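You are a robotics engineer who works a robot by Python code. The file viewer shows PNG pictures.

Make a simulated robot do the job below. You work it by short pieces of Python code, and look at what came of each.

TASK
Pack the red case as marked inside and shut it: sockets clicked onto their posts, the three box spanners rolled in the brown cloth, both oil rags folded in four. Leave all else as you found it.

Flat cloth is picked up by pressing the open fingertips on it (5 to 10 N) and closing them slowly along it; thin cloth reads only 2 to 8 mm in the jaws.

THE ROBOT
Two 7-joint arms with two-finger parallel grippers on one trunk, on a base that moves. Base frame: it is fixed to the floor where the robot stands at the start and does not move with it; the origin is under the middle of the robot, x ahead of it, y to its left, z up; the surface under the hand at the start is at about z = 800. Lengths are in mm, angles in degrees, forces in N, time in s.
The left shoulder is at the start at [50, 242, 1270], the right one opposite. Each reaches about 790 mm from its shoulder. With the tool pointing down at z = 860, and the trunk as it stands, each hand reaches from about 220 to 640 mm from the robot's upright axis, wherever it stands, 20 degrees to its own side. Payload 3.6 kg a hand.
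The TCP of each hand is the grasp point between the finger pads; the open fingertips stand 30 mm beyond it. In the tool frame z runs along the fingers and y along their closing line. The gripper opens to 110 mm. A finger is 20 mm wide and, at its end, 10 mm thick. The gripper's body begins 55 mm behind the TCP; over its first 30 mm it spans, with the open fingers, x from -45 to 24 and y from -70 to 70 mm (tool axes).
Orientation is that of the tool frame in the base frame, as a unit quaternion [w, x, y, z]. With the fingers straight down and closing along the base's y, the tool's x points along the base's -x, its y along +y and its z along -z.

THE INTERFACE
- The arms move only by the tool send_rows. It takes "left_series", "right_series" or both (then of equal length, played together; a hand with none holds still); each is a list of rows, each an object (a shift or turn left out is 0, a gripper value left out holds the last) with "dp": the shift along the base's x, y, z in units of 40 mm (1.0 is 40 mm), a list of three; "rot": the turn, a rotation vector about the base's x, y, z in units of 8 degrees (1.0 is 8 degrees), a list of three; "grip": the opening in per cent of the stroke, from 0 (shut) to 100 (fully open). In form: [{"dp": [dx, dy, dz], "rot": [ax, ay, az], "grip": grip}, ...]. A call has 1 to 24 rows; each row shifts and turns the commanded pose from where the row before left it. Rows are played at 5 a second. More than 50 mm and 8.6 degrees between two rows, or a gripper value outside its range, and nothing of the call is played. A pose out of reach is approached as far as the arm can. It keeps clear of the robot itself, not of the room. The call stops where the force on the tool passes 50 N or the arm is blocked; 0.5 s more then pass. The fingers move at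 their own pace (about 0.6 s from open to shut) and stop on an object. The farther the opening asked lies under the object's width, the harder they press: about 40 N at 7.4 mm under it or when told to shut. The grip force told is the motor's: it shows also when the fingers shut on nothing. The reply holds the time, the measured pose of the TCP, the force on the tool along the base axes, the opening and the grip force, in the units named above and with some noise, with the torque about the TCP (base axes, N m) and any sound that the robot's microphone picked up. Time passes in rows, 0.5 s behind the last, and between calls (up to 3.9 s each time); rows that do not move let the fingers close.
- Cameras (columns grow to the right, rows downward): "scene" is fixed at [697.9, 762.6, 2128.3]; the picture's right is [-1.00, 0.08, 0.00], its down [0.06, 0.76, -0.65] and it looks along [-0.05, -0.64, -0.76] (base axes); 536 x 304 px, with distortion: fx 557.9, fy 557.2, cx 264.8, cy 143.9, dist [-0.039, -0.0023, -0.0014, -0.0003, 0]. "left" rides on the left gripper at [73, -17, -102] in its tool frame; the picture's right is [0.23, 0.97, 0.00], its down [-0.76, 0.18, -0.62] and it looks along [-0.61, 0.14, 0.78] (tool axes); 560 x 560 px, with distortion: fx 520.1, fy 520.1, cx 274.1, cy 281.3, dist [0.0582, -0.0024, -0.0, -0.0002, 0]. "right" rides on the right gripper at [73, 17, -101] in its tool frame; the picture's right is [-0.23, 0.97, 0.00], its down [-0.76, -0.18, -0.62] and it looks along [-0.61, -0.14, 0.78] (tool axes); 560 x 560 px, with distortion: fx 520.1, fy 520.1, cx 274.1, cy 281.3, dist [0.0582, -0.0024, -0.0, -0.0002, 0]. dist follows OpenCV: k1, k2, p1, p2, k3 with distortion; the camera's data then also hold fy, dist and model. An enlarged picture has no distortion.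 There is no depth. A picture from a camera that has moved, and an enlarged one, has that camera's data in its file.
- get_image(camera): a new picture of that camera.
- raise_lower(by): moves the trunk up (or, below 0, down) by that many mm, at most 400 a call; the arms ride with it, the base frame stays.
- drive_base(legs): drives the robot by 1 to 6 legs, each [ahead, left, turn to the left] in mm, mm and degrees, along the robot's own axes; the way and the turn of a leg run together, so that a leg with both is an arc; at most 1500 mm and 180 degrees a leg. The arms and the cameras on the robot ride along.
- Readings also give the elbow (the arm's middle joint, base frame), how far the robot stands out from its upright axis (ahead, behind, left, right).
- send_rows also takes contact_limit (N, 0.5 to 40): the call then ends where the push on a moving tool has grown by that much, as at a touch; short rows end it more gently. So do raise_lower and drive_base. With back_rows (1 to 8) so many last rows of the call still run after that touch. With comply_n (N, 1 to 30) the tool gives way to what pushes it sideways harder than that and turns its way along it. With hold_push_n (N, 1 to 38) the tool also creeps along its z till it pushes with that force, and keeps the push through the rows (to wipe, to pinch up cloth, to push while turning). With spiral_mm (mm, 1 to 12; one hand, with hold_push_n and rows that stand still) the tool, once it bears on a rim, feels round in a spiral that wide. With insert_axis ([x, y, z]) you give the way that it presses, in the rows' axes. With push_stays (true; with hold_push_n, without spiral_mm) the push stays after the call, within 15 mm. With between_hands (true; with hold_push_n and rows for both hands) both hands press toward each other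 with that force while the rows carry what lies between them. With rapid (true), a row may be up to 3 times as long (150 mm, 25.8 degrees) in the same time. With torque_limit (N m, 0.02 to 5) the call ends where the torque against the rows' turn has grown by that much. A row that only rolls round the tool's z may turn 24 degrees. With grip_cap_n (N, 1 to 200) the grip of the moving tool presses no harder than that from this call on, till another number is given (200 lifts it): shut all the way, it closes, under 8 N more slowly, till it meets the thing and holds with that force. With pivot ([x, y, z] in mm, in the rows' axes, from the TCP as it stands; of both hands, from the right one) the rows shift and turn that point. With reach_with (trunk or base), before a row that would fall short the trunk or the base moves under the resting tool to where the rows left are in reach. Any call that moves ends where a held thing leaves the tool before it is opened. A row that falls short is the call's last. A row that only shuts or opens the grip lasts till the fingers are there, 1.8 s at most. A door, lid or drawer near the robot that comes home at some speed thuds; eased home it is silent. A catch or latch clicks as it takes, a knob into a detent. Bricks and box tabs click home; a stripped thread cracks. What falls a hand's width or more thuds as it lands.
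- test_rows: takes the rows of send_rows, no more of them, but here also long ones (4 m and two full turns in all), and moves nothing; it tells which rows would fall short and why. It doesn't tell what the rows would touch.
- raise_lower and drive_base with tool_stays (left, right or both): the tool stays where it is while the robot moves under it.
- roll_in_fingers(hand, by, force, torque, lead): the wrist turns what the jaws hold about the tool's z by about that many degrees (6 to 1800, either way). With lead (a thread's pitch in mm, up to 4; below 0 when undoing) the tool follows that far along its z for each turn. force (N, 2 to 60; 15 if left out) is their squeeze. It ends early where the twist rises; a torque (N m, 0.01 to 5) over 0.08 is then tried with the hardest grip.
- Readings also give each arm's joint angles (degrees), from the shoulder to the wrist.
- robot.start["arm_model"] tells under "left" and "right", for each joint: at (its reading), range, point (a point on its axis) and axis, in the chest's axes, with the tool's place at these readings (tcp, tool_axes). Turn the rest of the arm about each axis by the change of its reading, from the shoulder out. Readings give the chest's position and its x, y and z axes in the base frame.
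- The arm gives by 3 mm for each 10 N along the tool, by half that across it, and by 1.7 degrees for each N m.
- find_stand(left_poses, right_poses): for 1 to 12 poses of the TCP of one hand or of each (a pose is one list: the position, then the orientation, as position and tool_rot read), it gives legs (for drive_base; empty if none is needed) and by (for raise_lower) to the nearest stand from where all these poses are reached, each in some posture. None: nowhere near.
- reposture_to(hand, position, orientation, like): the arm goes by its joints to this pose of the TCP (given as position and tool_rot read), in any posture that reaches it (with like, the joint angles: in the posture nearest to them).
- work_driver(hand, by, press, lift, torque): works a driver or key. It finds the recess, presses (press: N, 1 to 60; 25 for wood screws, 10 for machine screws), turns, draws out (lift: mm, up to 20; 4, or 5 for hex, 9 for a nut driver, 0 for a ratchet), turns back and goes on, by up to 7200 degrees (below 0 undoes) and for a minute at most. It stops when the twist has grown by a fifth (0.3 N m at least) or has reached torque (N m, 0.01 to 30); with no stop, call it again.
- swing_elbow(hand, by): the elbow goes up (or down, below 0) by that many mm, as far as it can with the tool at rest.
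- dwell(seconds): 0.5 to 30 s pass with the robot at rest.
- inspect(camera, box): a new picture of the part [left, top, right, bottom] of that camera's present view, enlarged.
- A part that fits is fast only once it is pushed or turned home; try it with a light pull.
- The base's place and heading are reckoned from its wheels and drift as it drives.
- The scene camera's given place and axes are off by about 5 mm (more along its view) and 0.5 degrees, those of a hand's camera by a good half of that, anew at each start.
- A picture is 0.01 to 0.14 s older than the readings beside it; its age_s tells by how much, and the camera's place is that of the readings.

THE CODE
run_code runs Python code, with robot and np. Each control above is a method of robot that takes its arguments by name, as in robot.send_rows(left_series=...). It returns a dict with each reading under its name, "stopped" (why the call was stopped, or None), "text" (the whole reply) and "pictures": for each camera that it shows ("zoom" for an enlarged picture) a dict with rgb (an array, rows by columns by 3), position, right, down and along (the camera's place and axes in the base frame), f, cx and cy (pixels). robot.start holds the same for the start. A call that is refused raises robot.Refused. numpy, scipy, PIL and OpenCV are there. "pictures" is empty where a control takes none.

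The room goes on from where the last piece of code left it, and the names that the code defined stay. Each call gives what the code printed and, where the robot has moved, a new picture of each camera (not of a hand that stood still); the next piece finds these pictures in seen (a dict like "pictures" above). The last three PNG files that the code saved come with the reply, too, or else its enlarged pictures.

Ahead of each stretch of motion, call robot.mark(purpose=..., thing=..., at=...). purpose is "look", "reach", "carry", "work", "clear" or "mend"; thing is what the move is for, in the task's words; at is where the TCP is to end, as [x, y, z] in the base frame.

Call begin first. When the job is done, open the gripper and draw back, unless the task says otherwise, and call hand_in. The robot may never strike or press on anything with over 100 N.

Request:
begin()

```text
The code runs in /workdir/runs/start0.
time: 0.0
left_position: [502.3, 237.2, 1264.4]
left_tool_rot: [0.005, -0.002, 1.0, -0.001]
left_force: [0.0, 0.0, 0.0]
left_wrist_torque: [0.0, 0.0, 0.0]
left_opening: 110.0
left_finger_force: 0.1
left_joint angles: [120.7, 39.2, -95.6, 83.5, 154.6, -128.6, 91.7]
left_elbow: [284.9, 416.0, 1381.1]
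right_position: [336.2, -97.3, 1306.7]
right_tool_rot: [-0.003, 0.002, 1.0, -0.001]
right_force: [0.0, 0.0, 0.0]
right_wrist_torque: [0.0, 0.0, 0.0]
right_opening: 110.0
right_finger_force: 0.1
right_joint angles: [127.2, 30.1, -82.9, 109.7, -99.5, 126.4, -139.4]
right_elbow: [288.1, -373.1, 1424.8]
trunk travel left (down, up): [-384.0, 379.0]
robot x, y, heading: [0.3, 1.7, -0.1]
stands out: [550.0, 270.0, 490.0, 440.0]
chest position: [30.3, 0.1, 1270.9]
chest axes: [[0.9966, 0.0, -0.083], [0.0, 1.0, -0.0001], [0.083, 0.0001, 0.9966]]
at 0 s; pictures: scene, right, left
```

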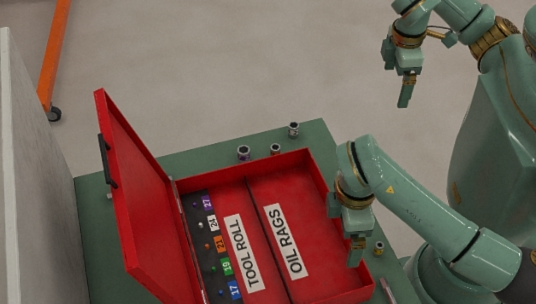

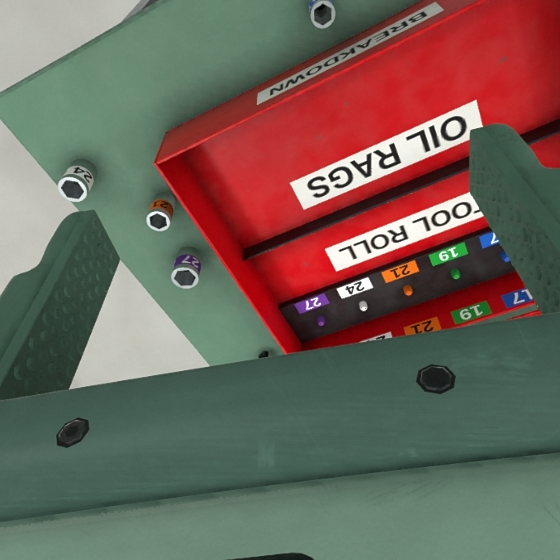

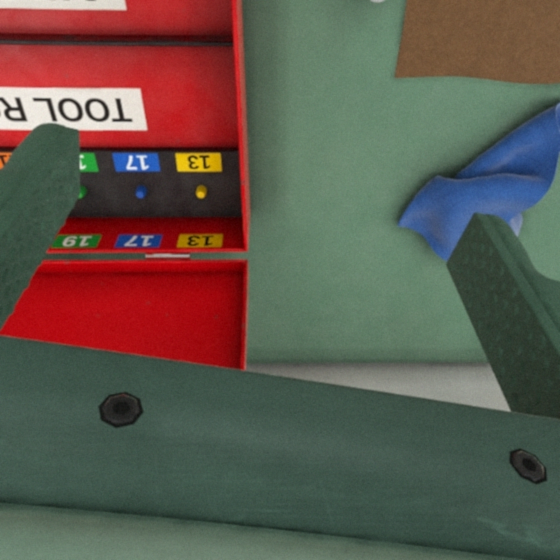

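```python
import json, cv2
from PIL import Image
print({k:v for k,v in robot.start.items() if k not in ('pictures','text','arm_model')})
print(robot.start['arm_model'])
for c,p in robot.start['pictures'].items():
    print(c,{k:v for k,v in p.items() if k!='rgb'})
r=robot.inspect(camera='scene',box=[60,80,440,304])
print(r['text'])
```

```text
{'stopped': None, 'time': 0.0, 'left_position': [502.3, 237.2, 1264.4], 'left_tool_rot': [0.005, -0.002, 1.0, -0.001], 'left_force': [0.0, 0.0, 0.0], 'left_wrist_torque': [0.0, 0.0, 0.0], 'left_opening': 110.0, 'left_finger_force': 0.1, 'left_joint angles': [120.7, 39.2, -95.6, 83.5, 154.6, -128.6, 91.7], 'left_elbow': [284.9, 416.0, 1381.1], 'right_position': [336.2, -97.3, 1306.7], 'right_tool_rot': [-0.003, 0.002, 1.0, -0.001], 'right_force': [0.0, 0.0, 0.0], 'right_wrist_torque': [0.0, 0.0, 0.0], 'right_opening': 110.0, 'right_finger_force': 0.1, 'right_joint angles': [127.2, 30.1, -82.9, 109.7, -99.5, 126.4, -139.4], 'right_elbow': [288.1, -373.1, 1424.8], 'trunk travel left (down, up)': [-384.0, 379.0], 'robot x, y, heading': [0.3, 1.7, -0.1], 'stands out': [550.0, 270.0, 490.0, 440.0], 'chest position': [30.3, 0.1, 1270.9], 'chest axes': [[0.9966, 0.0, -0.083], [0.0, 1.0, -0.0001], [0.083, 0.0001, 0.9966]]}
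{'left': {'at': [120.69, 39.2, -95.57, 83.5, 154.61, -128.57, 91.67], 'range': [[-66.0, 170.0], [-23.0, 147.0], [-147.0, 147.0], [2.0, 144.0], [-164.0, 164.0], [-164.0, 164.0], [-172.0, 172.0]], 'point': [[19.4, 173.6, 0.2], [19.4, 241.6, 0.2], [81.7, 300.8, 37.3], [244.4, 416.4, 130.7], [322.8, 373.2, 167.3], [452.4, 237.1, 222.3], [457.6, 237.0, 167.6]], 'axis': [[0.0, -1.0, -0.0001], [-0.5108, 0.0, 0.8597], [-0.6662, -0.6321, -0.3958], [0.4557, 0.0752, -0.887], [-0.662, 0.6948, -0.2812], [-0.9085, 0.0231, 0.4172], [-0.0933, 0.0012, 0.9956]], 'slides': [False, False, False, False, False, False, False], 'tcp': [470.2, 236.9, 33.2], 'tool_axes': [[-0.9956, -0.0032, -0.0933], [-0.003, 1.0, -0.0015], [0.0933, -0.0012, -0.9956]]}, 'right': {'at': [127.18, 30.13, -82.91, 109.74, -99.55, 126.41, -139.43], 'range': [[-66.0, 170.0], [-23.0, 147.0], [-147.0, 147.0], [2.0, 144.0], [-164.0, 164.0], [-164.0, 164.0], [-172.0, 172.0]], 'point': [[19.4, -173.7, 0.2], [19.4, -241.8, 0.2], [83.8, -288.8, 49.2], [243.7, -373.4, 175.0], [272.3, -288.6, 211.7], [286.1, -97.2, 250.8], [290.4, -97.3, 195.9]], 'axis': [[0.0, -1.0, -0.0001], [0.6047, 0.0, -0.7965], [0.6889, -0.502, 0.523], [-0.6494, -0.1068, 0.7529], [0.0705, 0.9774, 0.1995], [-0.518, 0.6601, -0.5439], [0.079, -0.0017, -0.9969]], 'slides': [False, False, False, False, False, False, False], 'tcp': [301.1, -97.5, 61.4], 'tool_axes': [[-0.9969, 0.0057, -0.0791], [0.0059, 1.0, -0.0013], [0.079, -0.0017, -0.9969]]}}
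scene {'position': array([ 697.9,  762.6, 2128.3]), 'right': array([-0.9964,  0.0849,  0.    ]), 'down': array([ 0.0649,  0.7613, -0.6451]), 'along': array([-0.0548, -0.6428, -0.7641]), 'f': 557.9, 'cx': 264.8, 'cy': 143.9, 'fy': 557.2, 'dist': array([-0.039 , -0.0023, -0.0014, -0.0003,  0.    ]), 'model': 'radial', 'age_s': 0.085}
right {'position': array([ 263.5,  -80.1, 1408.7]), 'right': array([ 0.2327,  0.9725, -0.0041]), 'down': array([ 0.7622, -0.1797,  0.6219]), 'along': array([ 0.604 , -0.1478, -0.7832]), 'f': 520.1, 'cx': 274.1, 'cy': 281.3, 'fy': 520.1, 'dist': array([ 0.0582, -0.0024, -0.    , -0.0002,  0.    ]), 'model': 'radial', 'age_s': 0.103}
left {'position': array([ 428. ,  220.1, 1366.1]), 'right': array([-0.2304,  0.9731, -0.0057]), 'down': array([0.7538, 0.1821, 0.6314]), 'along': array([ 0.6156,  0.1413, -0.7753]), 'f': 520.1, 'cx': 274.1, 'cy': 281.3, 'fy': 520.1, 'dist': array([ 0.0582, -0.0024, -0.    , -0.0002,  0.    ]), 'model': 'radial', 'age_s': 0.106}
1.35 times; it has an f, cx and cy of its own
at 0 s; pictures: 002_zoom.png
```

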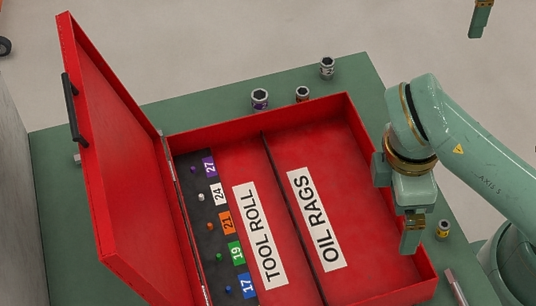

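```python
from scipy.spatial.transform import Rotation as Rot
def cam_R(p): return np.array([p['right'],p['down'],p['along']],float)
def cam_K(p): return np.array([[p['f'],0,p['cx']],[0,p.get('fy',p['f']),p['cy']],[0,0,1.]])
def cam_d(p): return np.array(p.get('dist',np.zeros(5)) if p.get('dist',None) is not None else np.zeros(5),float)
def ray(p,uv):
    uv=np.array(uv,float).reshape(-1,1,2)
    n=cv2.undistortPoints(uv,cam_K(p),cam_d(p)).reshape(-1,2)
    d=np.c_[n,np.ones(len(n))]@cam_R(p)
    return d/np.linalg.norm(d,axis=1,keepdims=True)
def bp(p,uv,z):
    d=ray(p,uv); o=np.array(p['position'],float)
    t=(z-o[2])/d[:,2]
    return (o+d*t[:,None]).squeeze()
def proj(p,X):
    X=np.array(X,float).reshape(-1,3)
    c=(X-np.array(p['position']))@cam_R(p).T
    x=c[:,0]/c[:,2]; y=c[:,1]/c[:,2]
    k1,k2,p1,p2,k3=cam_d(p); r2=x*x+y*y
    s=1+k1*r2+k2*r2**2+k3*r2**3
    xd=x*s+2*p1*x*y+p2*(r2+2*x*x); yd=y*s+p1*(r2+2*y*y)+2*p2*x*y
    K=cam_K(p)
    out=np.c_[K[0,0]*xd+K[0,2],K[1,1]*yd+K[1,2]]
    out[(c[:,2]<=0)|(r2>3)]=-1e4
    return out.squeeze()
def tri(obs):
    A=np.zeros((3,3));b=np.zeros(3);rs=[]
    for p,uv in obs:
        d=ray(p,uv)[0];o=np.array(p['position'],float);M=np.eye(3)-np.outer(d,d);A+=M;b+=M@o;rs.append((o,M))
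    X=np.linalg.solve(A,b)
    return X,[round(float(np.linalg.norm(M@(X-o))),1) for o,M in rs]
def ortho(p,xr,yr,z,s=1.0,grid=50):
    # picture: up = +x, left = +y ; s px per mm
    xs=np.arange(xr[1],xr[0],-1/s); ys=np.arange(yr[1],yr[0],-1/s)
    Y,X=np.meshgrid(ys,xs)
    uv=proj(p,np.c_[X.ravel(),Y.ravel(),np.full(X.size,z)]).reshape(X.shape+(2,)).astype(np.float32)
    im=cv2.remap(np.ascontiguousarray(p['rgb']),uv[...,0],uv[...,1],cv2.INTER_CUBIC)
    if grid:
        im=im.copy()
        for x in np.arange(np.ceil(xr[0]/grid)*grid,xr[1],grid):
            r=int((xr[1]-x)*s); ov=im.copy(); cv2.line(ov,(0,r),(im.shape[1],r),(255,255,255),1); im=cv2.addWeighted(ov,.25,im,.75,0); cv2.putText(im,str(int(x)),(2,r-2),0,.4,(255,255,0),1)
        for y in np.arange(np.ceil(yr[0]/grid)*grid,yr[1],grid):
            c=int((yr[1]-y)*s); ov=im.copy(); cv2.line(ov,(c,0),(c,im.shape[0]),(255,255,255),1); im=cv2.addWeighted(ov,.25,im,.75,0); cv2.putText(im,str(int(y)),(c+2,12),0,.4,(255,255,0),1)
    return im
def save(im,name): Image.fromarray(np.ascontiguousarray(im).astype(np.uint8)).save(name)
def up(p,box=None,k=2):
    im=p['rgb'] if isinstance(p,dict) else p
    if box: im=im[box[1]:box[3],box[0]:box[2]]
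    return cv2.resize(im,None,fx=k,fy=k,interpolation=cv2.INTER_CUBIC)
P0=robot.start['pictures']
for c in P0: save(ortho(P0[c],(200,1200),(-500,800),800,0.8,100),f'o_{c}.png')
```

```text
at 0 s; pictures: o_scene.png, o_right.png, o_left.png
```

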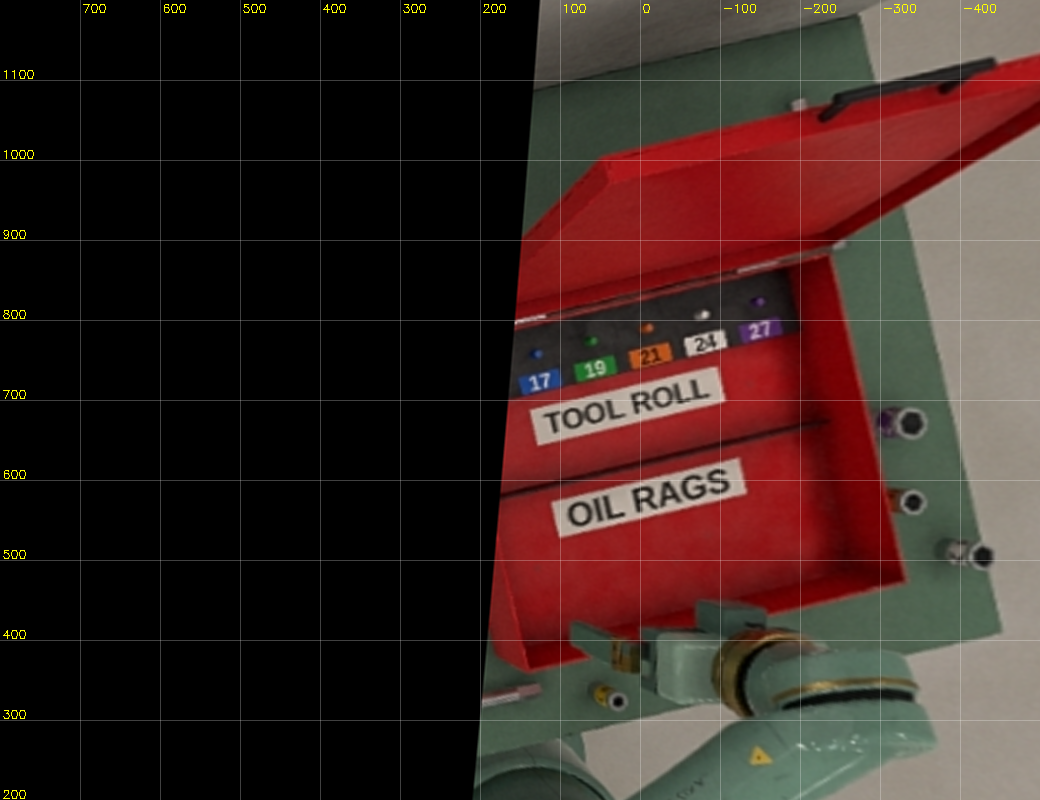

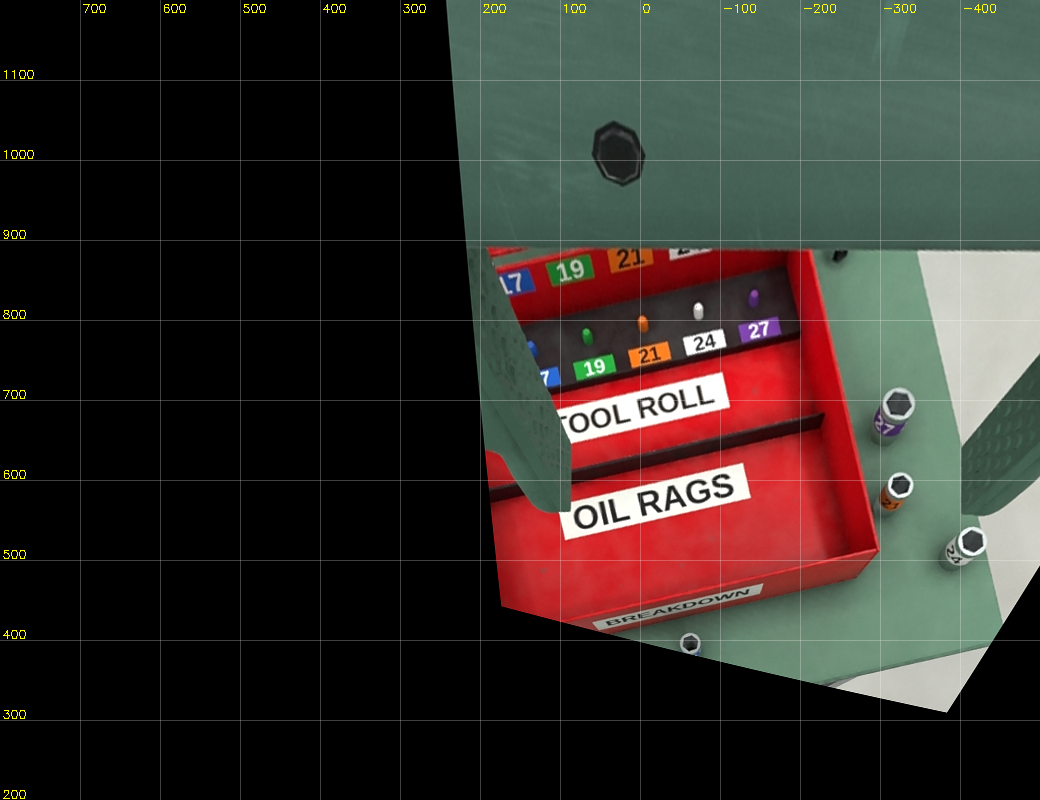

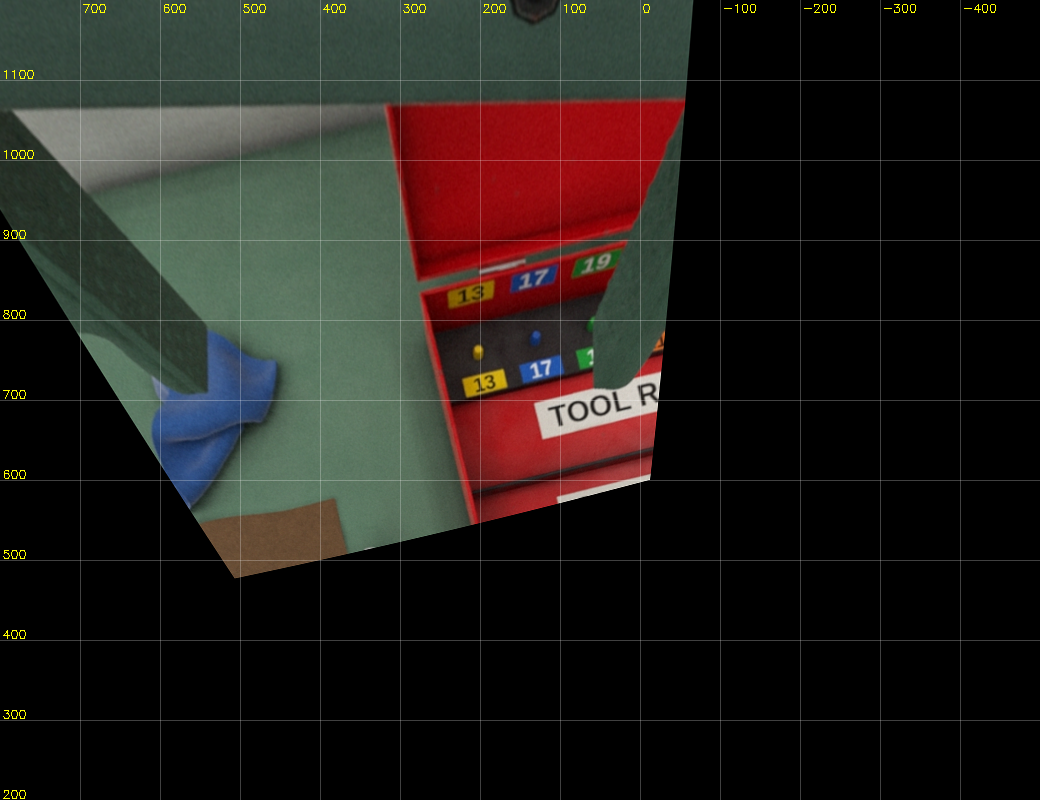

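```python
Z={}
def zoom(cam,box,name=None):
    r=robot.inspect(camera=cam,box=[int(b) for b in box]); p=r['pictures']['zoom']
    if name: Z[name]=p
    return p
zoom('scene',[225,110,315,170],'s_sock');zoom('right',[40,140,220,320],'r_sock');zoom('right',[270,210,470,380],'r_post')
print({k:v for k,v in Z['s_sock'].items() if k!='rgb'},Z['s_sock']['rgb'].shape)
```

```text
{'position': array([ 697.9,  762.6, 2128.3]), 'right': array([-0.9964,  0.0849,  0.    ]), 'down': array([ 0.0649,  0.7613, -0.6451]), 'along': array([-0.0548, -0.6428, -0.7641]), 'f': 2846.2, 'cx': 241.5, 'cy': 172.9, 'age_s': 0.085} (306, 536, 3)
at 0 s; pictures: 003_zoom.png, 004_zoom.png, 005_zoom.png
```

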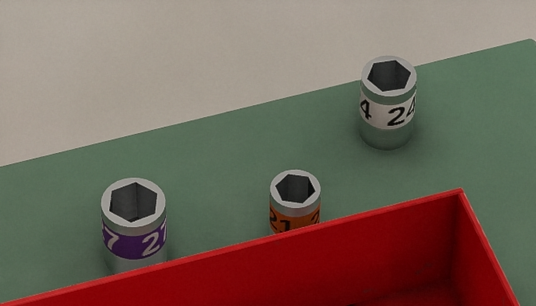

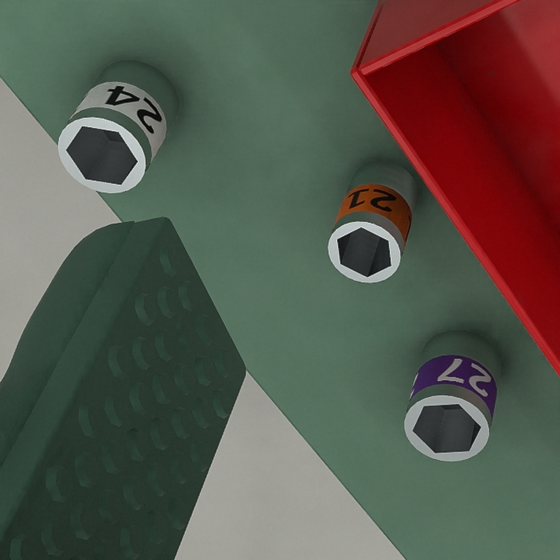

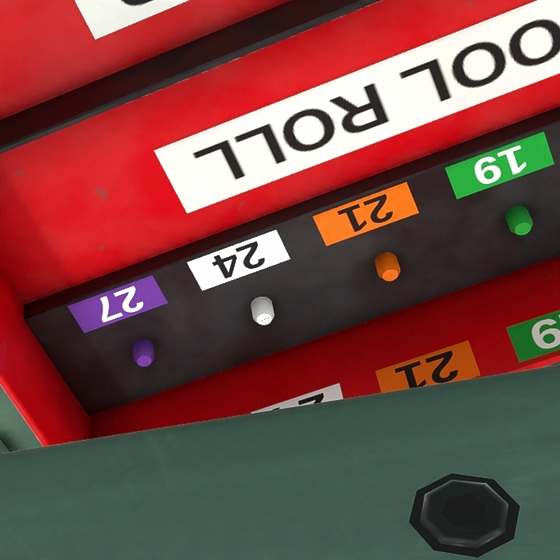

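```python
zoom('scene',[70,80,210,220],'s_lid');zoom('scene',[330,220,440,304],'s_front');zoom('left',[60,130,280,300],'l_post')
```

```text
at 0 s; pictures: 006_zoom.png, 007_zoom.png, 008_zoom.png
```

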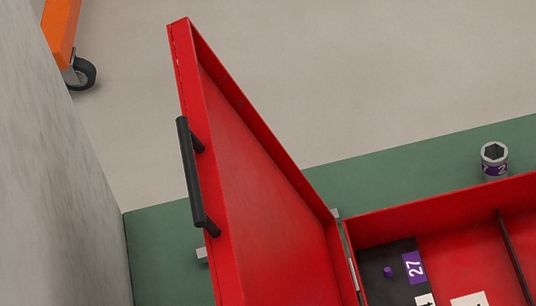

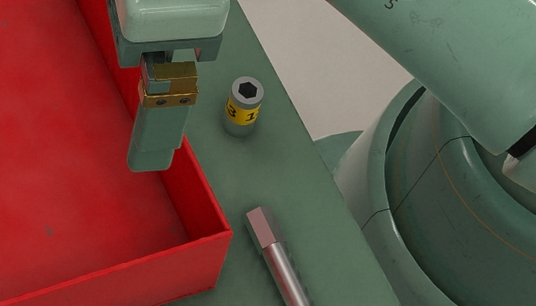

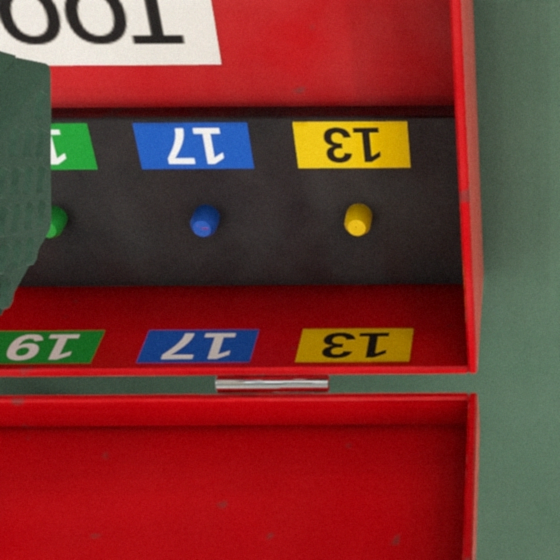

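```python
np.set_printoptions(precision=1,suppress=True,linewidth=160)
for n,a,b in [('27',(134,201),(447,428)),('21',(295,187),(364,252)),('24',(389,75),(101.5,155)),('corner',(462,190),(356,72))]:
    print(n,tri([(Z['s_sock'],a),(Z['r_sock'],b)]))
print('post27',tri([(Z['s_lid'],(386,270)),(Z['r_post'],(143,357))]))
print('post19',tri([(Z['l_post'],(52,227)),(Z['r_post'],(520,224))]))
pz=zoom('scene',[180,180,270,304],'s_post')
pz=zoom('right',[270,0,450,110],'r_front')
pz=zoom('left',[340,0,560,130],'l_cloth')
```

```text
27 (array([ 670.2, -308. ,  836.4]), [0.1, 0.1])
21 (array([ 574.6, -310.2,  836.8]), [0.1, 0.1])
24 (array([ 508.6, -395. ,  836.1]), [0.1, 0.1])
corner (array([ 483. , -270.2,  873.1]), [0.4, 0.4])
post27 (array([ 822.8, -141.4,  809.3]), [0.4, 0.4])
post19 (array([787.8,  64.9, 804.5]), [7.0, 7.0])
at 0 s; pictures: 009_zoom.png, 010_zoom.png, 011_zoom.png
```

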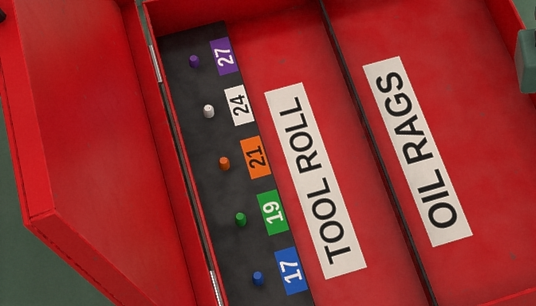

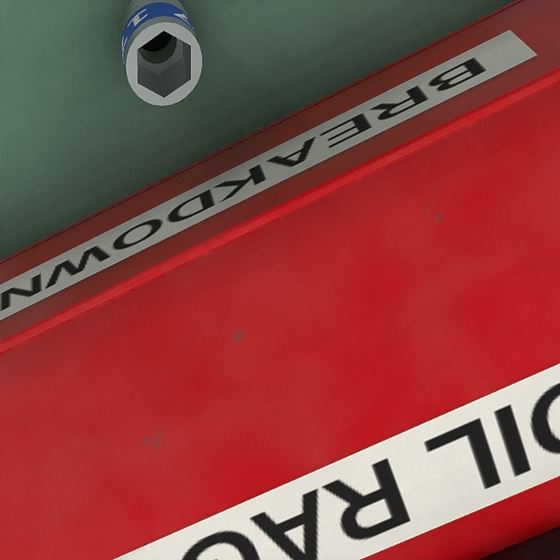

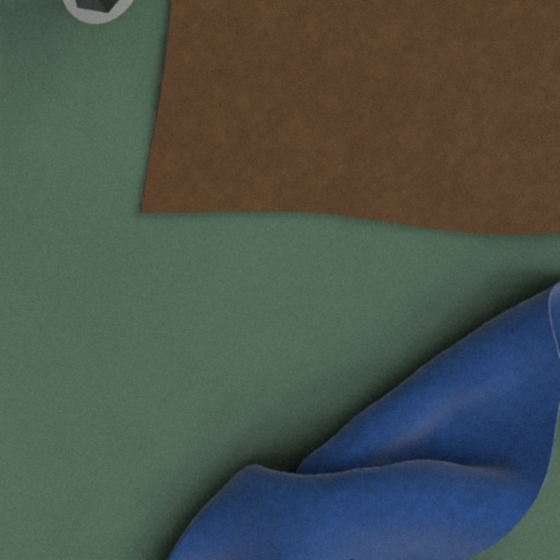

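```python
sp=[(193,60),(208,109),(224,162),(240,217),(257,277)]
rp=[(143,357),(262,315),(388,271),(520,224)]
pts=[]
for a,b in zip(sp,rp):
    X,e=tri([(Z['s_post'],a),(Z['r_post'],b)]);pts.append(X);print(X,e)
print(bp(Z['s_post'],sp[4],809), bp(Z['l_post'],[(205,227),(357,225)],809))
pts=np.array(pts);d=pts[-1]-pts[0];th=np.degrees(np.arctan2(-d[0],d[1]));print(th,np.linalg.norm(d)/3)
TH=12.0
def B(th=None):
    t=np.radians(TH if th is None else th);return np.array([[np.cos(t),-np.sin(t),0],[np.sin(t),np.cos(t),0],[0,0,1]])
def toB(X): return np.array(X)@B()
def frB(U): return np.array(U,float)@B().T
def bp_plane(p,uv,n,c):
    d=ray(p,uv);o=np.array(p['position']);t=(c-o@n)/(d@n);return (o+d*t[:,None]).squeeze()
print('posts',toB(pts))
c=toB([483,-270.2,873.1]);print('corner',c)
nv=B()[:,1]
print('lid corners',toB(bp_plane(Z['s_lid'],[(187,17),(167,26),(334,218),(342,221)],nv,c[1])))
print('front-left',toB(bp(Z['s_front'],(231,231),873)), 'back left',toB(bp(Z['l_post'],(477,370),873)))
print('front-left foot',toB(bp_plane(Z['s_front'],(214,288),nv,toB(bp(Z['s_front'],(231,231),873))[1])))
print('17',bp(Z['r_front'],(163,64),836.5),'13',bp(Z['s_front'],(247,90),836.5),'19',bp(Z['l_cloth'],(97,-8),836.5))
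print('bench',toB(bp(P0['scene'],[(323,119),(74,177),(400,262)],786)))
```

```text
[ 822.  -140.7  809. ] [0.7, 0.7]
[805.4 -72.3 809.9] [0.7, 0.7]
[789.   -3.3 810.3] [1.2, 1.2]
[773.1  64.9 810.4] [0.8, 0.8]
[756.9 134.6 809. ] [[775.9 133.7 809. ]
 [758.  203.7 809. ]]
13.38286978455368 70.45055294943064
posts [[ 774.8 -308.5  809. ]
 [ 772.7 -238.2  809.9]
 [ 771.1 -167.2  810.3]
 [ 769.7  -97.2  810.4]]
corner [ 416.3 -364.7  873.1]
lid corners [[ 927.4 -364.7 1258.1]
 [ 949.2 -364.7 1251.4]
 [ 825.6 -364.7  871.7]
 [ 816.5 -364.7  861.6]]
front-left [406.2  92.6 873. ] back left [820.5 101.  873. ]
front-left foot [404.4  92.6 782.2]
17 [388.6 -63.3 836.5] 13 [333.3  49.1 836.5] 19 [501.3 329.5 836.5]
bench [[ 298.9 -530.6  786. ]
 [1100.1 -525.1  786. ]
 [ 285.8   18.9  786. ]]
at 0 s; pictures: none, as the robot has not moved
```

```python
TH=13.3
R0=np.array([[-1,0,0],[0,1,0],[0,0,-1.]])
def Rz(a): return Rot.from_euler('z',a,degrees=True).as_matrix()
def Ry(a): return Rot.from_euler('y',a,degrees=True).as_matrix()
def Rx(a): return Rot.from_euler('x',a,degrees=True).as_matrix()
def q(R):
    x,y,z,w=Rot.from_matrix(R).as_quat();return [float(w),float(x),float(y),float(z)]
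def qR(qq): return Rot.from_quat([qq[1],qq[2],qq[3],qq[0]]).as_matrix()
def down(yaw=0,pitch=0,roll=0):
    # yaw relative to the bench; pitch>0: fingers lean to point ahead
    return Rz(TH+yaw)@Ry(-pitch)@Rx(roll)@R0
def pose(X,R): return [float(v) for v in X]+q(R)
SOCK={27:[670.2,-308,836.5],21:[574.6,-310.2,836.5],24:[508.6,-395,836.5],17:[388.6,-63.3,836.5],13:[333.3,49.1,836.5],19:[490,329.5,836.5]}
POST={27:pts[0],24:pts[1],21:pts[2],19:pts[3],17:pts[3]+(pts[3]-pts[0])/3,13:pts[3]+2*(pts[3]-pts[0])/3}
for k in SOCK: print(k,toB(SOCK[k]),toB(POST[k]))
def at(X,z): return [X[0],X[1],z]
Rp=[pose(at(SOCK[k],830),down()) for k in (27,24,21,17)]+[pose(at(POST[k],z),down()) for k in (27,24,21,17) for z in (835,930)]
Lp=[pose(at(SOCK[k],830),down()) for k in (19,13)]+[pose(at(POST[k],z),down()) for k in (19,13) for z in (835,930)]
print(robot.find_stand(right_poses=Rp)['text'])
print(robot.find_stand(left_poses=Lp)['text'])
print(robot.find_stand(left_poses=Lp,right_poses=Rp)['text'])
```

```text
27 [ 581.4 -453.9  836.5] [ 767.6 -326.   809. ]
21 [ 487.8 -434.1  836.5] [ 767.1 -184.7  810.3]
24 [ 404.1 -501.4  836.5] [ 767.1 -255.6  809.9]
17 [ 363.6 -151.   836.5] [767.2 -44.2 810.9]
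13 [335.7 -28.9 836.5] [767.1  26.3 811.3]
19 [552.7 207.9 836.5] [ 767.3 -114.6  810.4]
legs: [[150.0, 0.0, 0.0], [0.0, 0.0, 60.0]]
by: 0.0
legs: [[150.0, -75.0, 0.0], [0.0, 0.0, -60.0]]
by: 0.0
legs: None
by: None
at 0 s; pictures: scene
```

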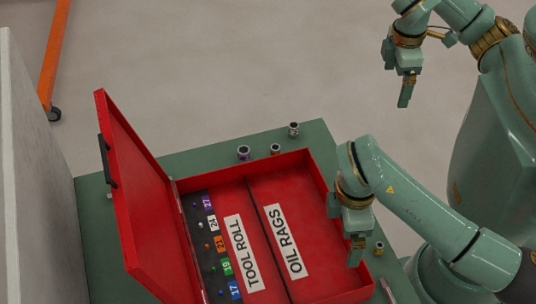

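```python
S=dict(robot.start)
def cur(h): return np.array(S[h+'_position'],float), qR(S[h+'_tool_rot'])
def one_row(h,X,R):
    p,R1=cur(h)
    return [{'dp':list(map(float,(np.array(X)-p)/40)),'rot':list(map(float,Rot.from_matrix(R@R1.T).as_rotvec(degrees=True)/8))}]
def test(h,X,R):
    r=robot.test_rows(**{h+'_series':one_row(h,X,R)});return r['text']
for k in (27,21,17):
    print(k,test('right',at(POST[k],835),down()))
for k in (19,13):
    print(k,test('left',at(POST[k],835),down()))
for k in (27,24,17):
    print(k,test('right',at(SOCK[k],825),down()))
```

```text
27 right hand would fall short: row 1 (row 1: joint 7 at its end (1 is at the shoulder); short by 324.0 mm and 7.0 degrees; no clear posture reaches the last pose from here; it does with the base 200.0 mm ahead and 0.0 to the left and the trunk moved by -150.0; with reach_with the robot looks for a place from which the rows are in reach)
21 right hand would fall short: row 1 (row 1: joint 7 at its end (1 is at the shoulder); short by 291.0 mm and 6.0 degrees; no clear posture reaches the last pose from here; it does with the base 200.0 mm ahead and 0.0 to the left and the trunk moved by -150.0; with reach_with the robot looks for a place from which the rows are in reach)
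17 right hand would fall short: row 1 (row 1: joint 7 at its end (1 is at the shoulder); short by 293.0 mm and 6.0 degrees; no clear posture reaches the last pose from here; it does with the base 200.0 mm ahead and 0.0 to the left and the trunk moved by -300.0; with reach_with the robot looks for a place from which the rows are in reach)
19 left hand would fall short: row 1 (row 1: the arm is stretched; short by 252.0 mm and 6.0 degrees; no clear posture reaches the last pose from here; it does with the base 100.0 mm ahead and 0.0 to the left and the trunk moved by -300.0; with reach_with the robot looks for a place from which the rows are in reach)
13 left hand would fall short: row 1 (row 1: the arm is stretched; short by 190.0 mm and 5.0 degrees; the last pose is in reach with the trunk moved by -250.0 mm; with reach_with the robot looks for a place from which the rows are in reach)
27 right hand would fall short: row 1 (row 1: joint 7 at its end (1 is at the shoulder); short by 205.0 mm and 4.0 degrees; the last pose is in reach with the trunk moved by -200.0 mm; with reach_with the robot looks for a place from which the rows are in reach)
24 right hand would fall short: row 1 (row 1: joint 7 at its end (1 is at the shoulder); short by 85.0 mm and 2.0 degrees; another posture of the arm reaches the last pose; with reach_with the robot looks for a place from which the rows are in reach)
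17 every row is in reach
at 0 s; pictures: scene
```

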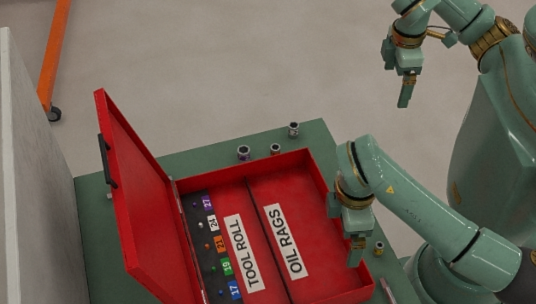

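```python
zoom('scene',[360,130,536,304],'s_robot');zoom('scene',[360,0,536,150],'s_robot2')
AM=robot.start['arm_model']
def fk(h,qd):
    m=AM[h];R=np.eye(3);t=np.zeros(3);pts_=[];ax=[]
    for i in range(7):
        a=np.array(m['axis'][i]);a=a/np.linalg.norm(a);p=np.array(m['point'][i])
        pts_.append(R@p+t);ax.append(R@a)
        Ri=Rot.from_rotvec(a*np.radians(qd[i]-m['at'][i])).as_matrix()
        t=R@(p-Ri@p)+t;R=R@Ri
    Rt=np.array(m['tool_axes']).T
    return R@np.array(m['tcp'])+t,R@Rt,np.array(pts_),np.array(ax)
def chest(S_=None):
    S_=S_ or S
    return np.array(S_['chest position'],float),np.array(S_['chest axes'],float).T
for h in ('left','right'):
    p,R,_,_=fk(h,S[h+'_joint angles']);c,Rc=chest();print(h,c+Rc@p,S[h+'_position'])
    print(fk(h,[0]*7))
```

```text
left [ 501.7  237.2 1264.9] [502.3, 237.2, 1264.4]
(array([  19.8,  242. , -789.8]), array([[-1., -0.,  0.],
       [-0.,  1.,  0.],
       [-0.,  0., -1.]]), array([[  19.4,  173.6,    0.2],
       [  19.4,  241.6,    0.2],
       [  19.5,  241.7,  -93.4],
       [  48.7,  241.7, -311.8],
       [  19.6,  241.7, -404. ],
       [  19.6,  241.8, -599.8],
       [  19.7,  241.9, -654.8]]), array([[ 0. , -1. , -0. ],
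       [ 1. ,  0. ,  0. ],
       [-0. , -0. ,  1. ],
       [ 0. , -1. , -0. ],
       [-0. , -0. ,  1. ],
       [-0. , -0.9,  0.5],
       [-0. , -0. ,  1. ]]))
right [ 335.4  -97.2 1307.3] [336.2, -97.3, 1306.7]
(array([  19.9, -241.6, -789.8]), array([[-1.,  0.,  0.],
       [ 0.,  1.,  0.],
       [-0.,  0., -1.]]), array([[  19.4, -173.7,    0.2],
       [  19.4, -241.8,    0.2],
       [  19.5, -241.8,  -93.4],
       [  48.8, -241.7, -311.8],
       [  19.6, -241.7, -404. ],
       [  19.7, -241.6, -599.9],
       [  19.8, -241.7, -654.9]]), array([[ 0. , -1. , -0. ],
       [-1. , -0. , -0. ],
       [ 0. ,  0. , -1. ],
       [ 0. , -1. , -0. ],
       [ 0. ,  0. , -1. ],
       [ 0. , -0.9, -0.5],
       [ 0. ,  0. , -1. ]]))
at 0 s; pictures: 025_zoom.png, 026_zoom.png
```

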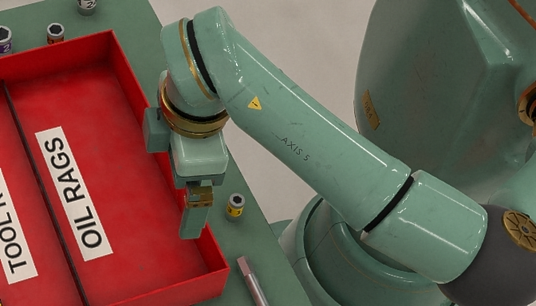

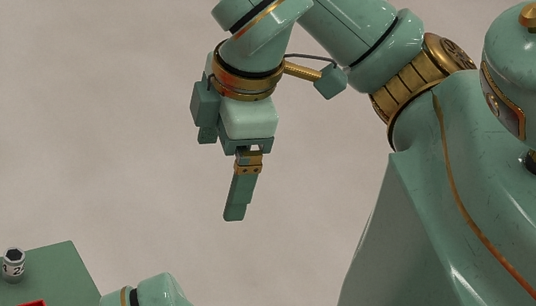

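```python
p=zoom('scene',[385,215,500,304],'s_knee')
for z in (900,800,700,600,500,400,300,200): print(z,bp(Z['s_robot'],[(283,235),(318,196),(276,224),(292,220),(360,115)],z).round().tolist())
```

```text
900 [[299.0, 145.0, 900.0], [233.0, 88.0, 900.0], [305.0, 127.0, 900.0], [280.0, 123.0, 900.0], [130.0, -46.0, 900.0]]
800 [[267.0, 95.0, 800.0], [195.0, 33.0, 800.0], [273.0, 76.0, 800.0], [246.0, 71.0, 800.0], [84.0, -111.0, 800.0]]
700 [[234.0, 45.0, 700.0], [157.0, -22.0, 700.0], [241.0, 24.0, 700.0], [212.0, 19.0, 700.0], [38.0, -177.0, 700.0]]
600 [[202.0, -6.0, 600.0], [120.0, -77.0, 600.0], [209.0, -28.0, 600.0], [178.0, -33.0, 600.0], [-9.0, -243.0, 600.0]]
500 [[169.0, -56.0, 500.0], [82.0, -131.0, 500.0], [177.0, -80.0, 500.0], [144.0, -85.0, 500.0], [-55.0, -309.0, 500.0]]
400 [[137.0, -106.0, 400.0], [44.0, -186.0, 400.0], [145.0, -131.0, 400.0], [110.0, -137.0, 400.0], [-101.0, -374.0, 400.0]]
300 [[104.0, -157.0, 300.0], [6.0, -241.0, 300.0], [112.0, -183.0, 300.0], [76.0, -189.0, 300.0], [-147.0, -440.0, 300.0]]
200 [[72.0, -207.0, 200.0], [-32.0, -296.0, 200.0], [80.0, -235.0, 200.0], [43.0, -241.0, 200.0], [-194.0, -506.0, 200.0]]
at 0 s; pictures: 027_zoom.png
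```

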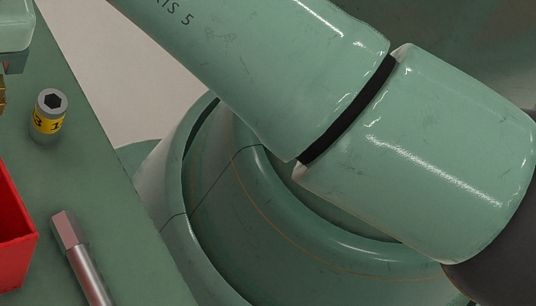

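```python
from scipy.spatial.transform import Slerp
from scipy.optimize import least_squares
CAMT={'left':(np.array([73,-17,-102.]),None),'right':(np.array([73,17,-101.]),None)}
for h in ('left','right'):
    p,R=cur(h);pc=P0[h]
    CAMT[h]=(R.T@(np.array(pc['position'])-p), cam_R(pc)@R)
def fakecam(h,X,R):
    t,A=CAMT[h];M=A@R.T;d=dict(P0[h]);d.update(position=np.array(X)+R@t,right=M[0],down=M[1],along=M[2]);return d
def foot(h,X,R,z=786): return toB(bp(fakecam(h,X,R),[(0,0),(280,0),(559,0),(559,330),(280,340),(0,330)],z))[:,:2].round()
def upd(r):
    global S
    for k,v in r.items():
        if k not in('pictures',): S[k]=v
    return r
def rep(r,hs=('left','right')):
    print('t',r.get('time'),'stopped:',r.get('stopped'))
    for h in hs:
        if h+'_position' in r:
            R=qR(r[h+'_tool_rot']);e=Rot.from_matrix(Rz(-TH)@R@R0.T).as_euler('ZYX',degrees=True)
            print(' ',h,'uvz',toB(r[h+'_position']),'ypr',np.array([e[0],-e[1],e[2]]),'F',toB(r[h+'_force']),'T',r[h+'_wrist_torque'],'open',r[h+'_opening'],'ff',r[h+'_finger_force'],'j',np.round(r[h+'_joint angles']).astype(int).tolist())
    known=set(robot.start.keys())|{'text'}
    ex={k:v for k,v in r.items() if k not in known}
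    if ex: print('  extra',ex)
def path_rows(h,wps,v=40,w=7,blend=30,start=None,n=None,ease=True):
    """wps: list of (X,R,grip or None). One flowing path with rounded corners; v mm/row, w deg/row at most."""
    p,R=start if start is not None else cur(h)
    Ps=[np.array(p,float)];Rs=[R];Gs=[None]
    for wp in wps:
        Ps.append(np.array(wp[0],float) if wp[0] is not None else Ps[-1]);Rs.append(wp[1] if wp[1] is not None else Rs[-1]);Gs.append(wp[2] if len(wp)>2 else None)
    T=[0.]
    for i in range(1,len(Ps)):
        vv=wps[i-1][3] if len(wps[i-1])>3 else v
        T.append(T[-1]+max(np.linalg.norm(Ps[i]-Ps[i-1])/vv,np.degrees(Rot.from_matrix(Rs[i]@Rs[i-1].T).magnitude())/w,1e-3))
    T=np.array(T);sl=Slerp(T,Rot.from_matrix(np.array(Rs)));Ps=np.array(Ps)
    def pos(t):
        x=np.array([np.interp(t,T,Ps[:,k]) for k in range(3)])
        for i in range(1,len(T)-1):
            va=(Ps[i]-Ps[i-1])/(T[i]-T[i-1]);vb=(Ps[i+1]-Ps[i])/(T[i+1]-T[i])
            b=min(blend/max(np.linalg.norm(va),np.linalg.norm(vb),1e-6),(T[i]-T[i-1])/2,(T[i+1]-T[i])/2)
            if b>0 and abs(t-T[i])<b:
                s=(t-T[i]+b)/(2*b);x=(1-s)**2*(Ps[i]-va*b)+2*s*(1-s)*Ps[i]+s*s*(Ps[i]+vb*b)
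        return x
    N=n or max(1,int(np.ceil(T[-1]+(1.0 if ease and T[-1]>1.2 else 0))))
    wt=np.ones(N)
    if ease and N>=3: wt[0]=.55;wt[-1]=.45
    ts=np.r_[0,np.cumsum(wt)]/wt.sum()*T[-1];ts[-1]=T[-1]
    rows=[];pp=Ps[0];Rp=Rs[0]
    g0=S[h+'_opening']/1.1
    for t0,t in zip(ts[:-1],ts[1:]):
        x=pos(t);Rn=sl(min(t,T[-1])).as_matrix()
        row={'dp':[float(a) for a in (x-pp)/40],'rot':[float(a) for a in Rot.from_matrix(Rn@Rp.T).as_rotvec(degrees=True)/8]}
        i=int(np.searchsorted(T,(t+t0)/2));i=min(max(i,1),len(T)-1)
        gs=[g for g in Gs[1:i+1] if g is not None]
        if gs: row['grip']=float(np.clip(gs[-1]/1.1,0,100))
        rows.append(row);pp=x;Rp=Rn
    return rows
def still(n=1,grip=None):
    return [dict({'dp':[0,0,0]},**({} if grip is None else {'grip':float(np.clip(grip/1.1,0,100))})) for _ in range(n)]
def send(L=None,R=None,quiet=False,**kw):
    n=max(len(L or []),len(R or []))
    if L and R:
        L=L+still(n-len(L));R=R+still(n-len(R))
    for i in range(0,n,24):
        a={}
        if L:a['left_series']=L[i:i+24]
        if R:a['right_series']=R[i:i+24]
        r=upd(robot.send_rows(**a,**kw))
        if r['stopped']: break
    if not quiet: rep(r,[h for h,x in(('left',L),('right',R)) if x])
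    return r
def chk(L=None,R=None):
    n=max(len(L or []),len(R or []))
    if L and R:
        L=L+still(n-len(L));R=R+still(n-len(R))
    def sq(rows):
        k=int(np.ceil(len(rows)/24))
        if k==1: return rows
        out=[]
        for i in range(0,len(rows),k):
            g=rows[i:i+k];Rr=Rot.identity()
            for x in g: Rr=Rot.from_rotvec(np.array(x.get('rot',[0,0,0]))*8,degrees=True)*Rr
            out.append({'dp':[float(a) for a in np.sum([x['dp'] for x in g],0)],'rot':[float(a) for a in Rr.as_rotvec(degrees=True)/8]})
        return out
    a={}
    if L:a['left_series']=sq(L)
    if R:a['right_series']=sq(R)
    return robot.test_rows(**a)['text']
def go(h,wps,v=40,w=7,blend=30,extra=None,**kw):
    rows=path_rows(h,wps,v,w,blend)+(extra or [])
    return send(**{'L' if h=='left' else 'R':rows},**kw)
def mark(purpose,thing,X): robot.mark(purpose=purpose,thing=thing,at=[float(a) for a in X])
def pic(c): return robot.get_image(camera=c)['pictures'][c]
for U,R in [([500,260,1264],down(60,8)),([480,300,1264],down(55,5)),([480,300,1300],down(50,0,15)),([450,330,1300],down(45,0,10))]:
    X=frB(U);print(U,foot('left',X,R).tolist(),chk(L=path_rows('left',[(X,R)])))
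```

```text
[500, 260, 1264] [[811.0, 277.0], [539.0, 354.0], [279.0, 434.0], [236.0, 981.0], [699.0, 892.0], [1173.0, 737.0]] every row is in reach
[480, 300, 1264] [[772.0, 269.0], [512.0, 368.0], [261.0, 472.0], [273.0, 987.0], [704.0, 855.0], [1131.0, 665.0]] every row is in reach
[480, 300, 1300] [[631.0, 295.0], [389.0, 431.0], [84.0, 613.0], [128.0, 1344.0], [633.0, 931.0], [949.0, 613.0]] left hand would fall short: row 6, 7, 8, 9, 10, 11 (row 6: joint 5 at its end (1 is at the shoulder); short by 20.0 mm and 7.0 degrees; another posture of the arm reaches the last pose; with reach_with the robot looks for a place from which the rows are in reach)
[450, 330, 1300] [[636.0, 281.0], [403.0, 433.0], [136.0, 618.0], [248.0, 1238.0], [680.0, 889.0], [990.0, 578.0]] left hand would fall short: row 6, 7, 8, 9 (row 6: joint 5 at its end (1 is at the shoulder); short by 16.0 mm and 4.0 degrees; another posture of the arm reaches the last pose; with reach_with the robot looks for a place from which the rows are in reach)
at 0 s; pictures: scene
```

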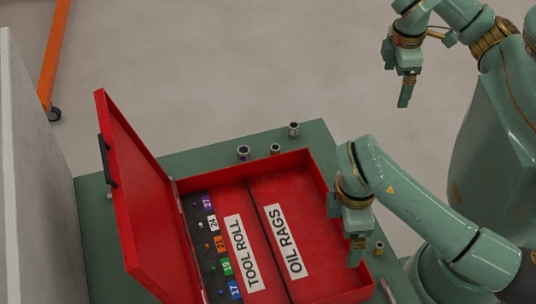

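```python
X=frB([510,215,1264]);R=down(66,9)
print(foot('left',X,R).tolist(),chk(L=path_rows('left',[(X,R)])))
mark('look','brown cloth, box spanners and oil rags',X)
r=go('left',[(X,R)],w=8)
P1=pic('left')
save(ortho(P1,(100,1100),(200,1200),786,1,100),'o1.png')
```

```text
[[823.0, 273.0], [543.0, 320.0], [275.0, 373.0], [171.0, 925.0], [649.0, 888.0], [1148.0, 782.0]] every row is in reach
t 2.9 stopped: None
  left uvz [ 509.7  215.  1264.9] ypr [66.1  8.8  0. ] F [ 0.1 -0.1  0.1] T [0.03, 0.01, -0.02] open 110.0 ff 0.1 j [143, 50, -122, 99, 153, -121, 161]
  extra {"left joints allow a turn about the tool's z of": [360.0, -30.0]}
at 3 s; pictures: scene, left, o1.png
```

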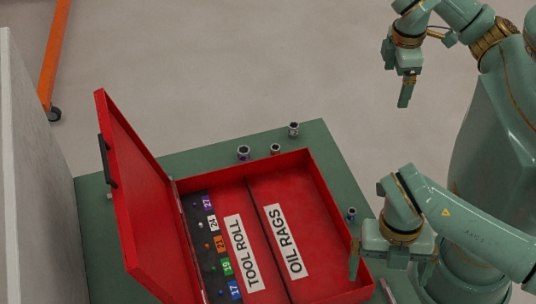

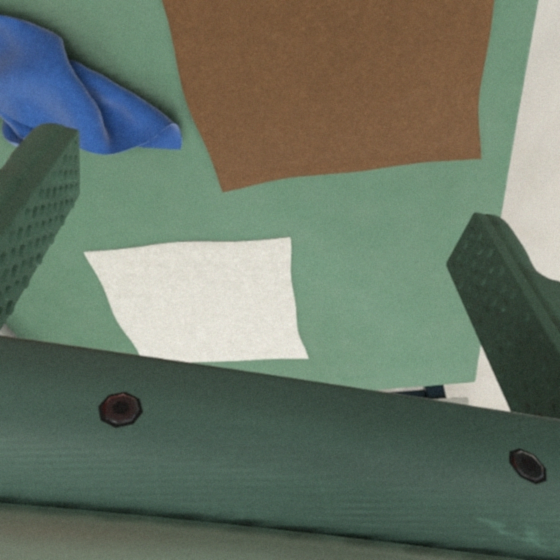

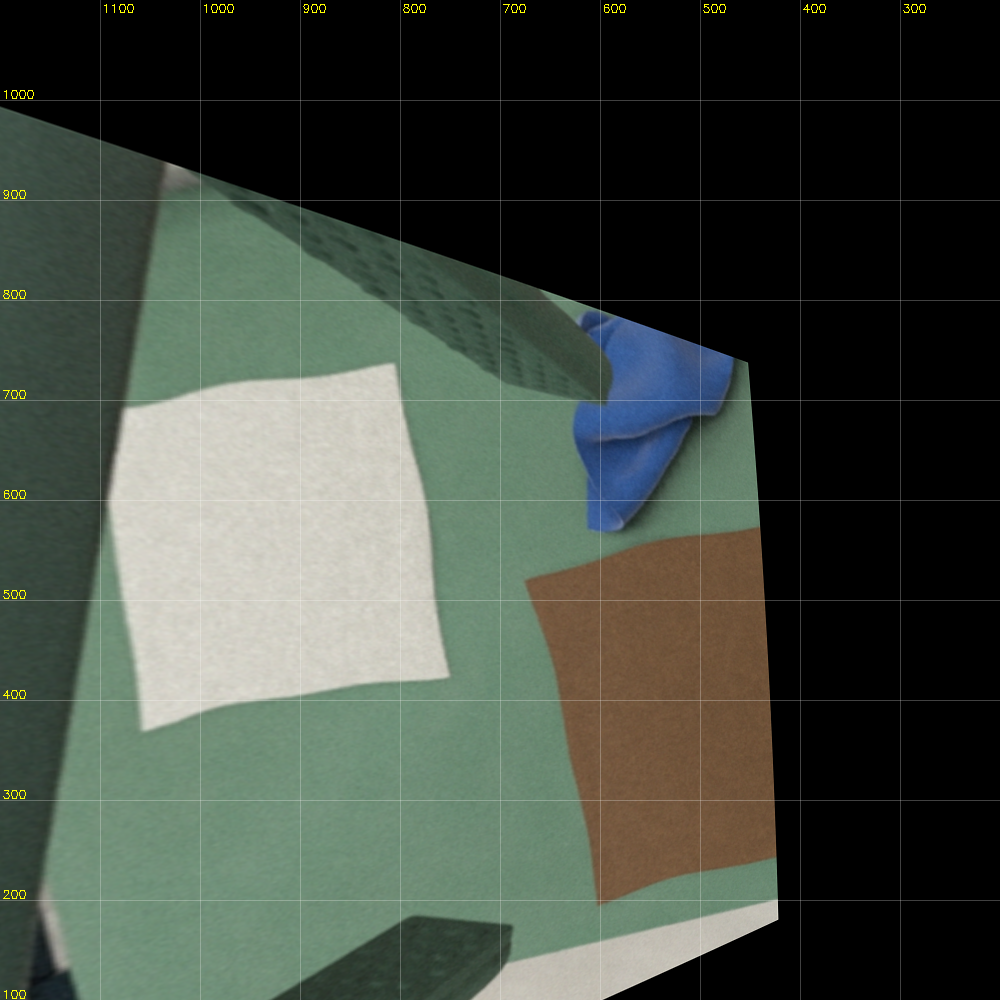

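```python
def orthoB(p,ur,vr,z,s=1.0,grid=50):
    d=dict(p);Bm=B()
    for k in('position','right','down','along'): d[k]=np.array(p[k])@Bm
    return ortho(d,ur,vr,z,s,grid)
save(orthoB(P1,(200,1150),(200,1150),786,1,100),'o1.png')
mark('reach','sockets',np.array(S['right_position'])-[0,0,170])
r=upd(robot.raise_lower(by=-170));rep(r);print(r['text'])
```

```text
t 5.5 stopped: None
  left uvz [ 509.7  214.4 1095.2] ypr [66.   9.1 -0.1] F [-0.2 -0.1  0. ] T [0.01, -0.03, 0.0] open 110.0 ff 0.1 j [169, 51, -139, 111, 155, -111, 158]
  right uvz [ 303.7 -172.1 1138.1] ypr [-13.6  -0.1  -0.1] F [0.  0.  0.2] T [0.01, 0.0, 0.01] open 110.0 ff 0.0 j [137, 31, -78, 118, -93, 125, -129]
time: 5.5
left_position: [446.7, 325.9, 1095.2]
left_tool_rot: [0.062, -0.636, 0.768, 0.05]
left_force: [-0.2, -0.1, 0.0]
left_wrist_torque: [0.01, -0.03, 0.0]
left_opening: 110.0
left_finger_force: 0.1
left_joint angles: [169.4, 50.8, -138.8, 111.0, 155.0, -111.3, 157.5]
left_elbow: [210.3, 472.0, 1282.1]
right_position: [335.1, -97.6, 1138.1]
right_tool_rot: [-0.001, 0.003, 1.0, -0.001]
right_force: [0.0, 0.0, 0.2]
right_wrist_torque: [0.01, 0.0, 0.01]
right_opening: 110.0
right_finger_force: 0.0
right_joint angles: [137.2, 31.1, -77.7, 118.5, -93.3, 124.6, -129.0]
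right_elbow: [334.0, -378.9, 1259.0]
trunk travel left (down, up): [-214.0, 549.0]
robot x, y, heading: [0.2, 1.7, -0.1]
stands out: [510.0, 270.0, 550.0, 440.0]
chest position: [84.1, -0.1, 1102.4]
chest axes: [[0.9723, 0.0, -0.2336], [0.0, 1.0, -0.0001], [0.2336, 0.0001, 0.9723]]
at 5 s; pictures: scene, right, left, o1.png
```

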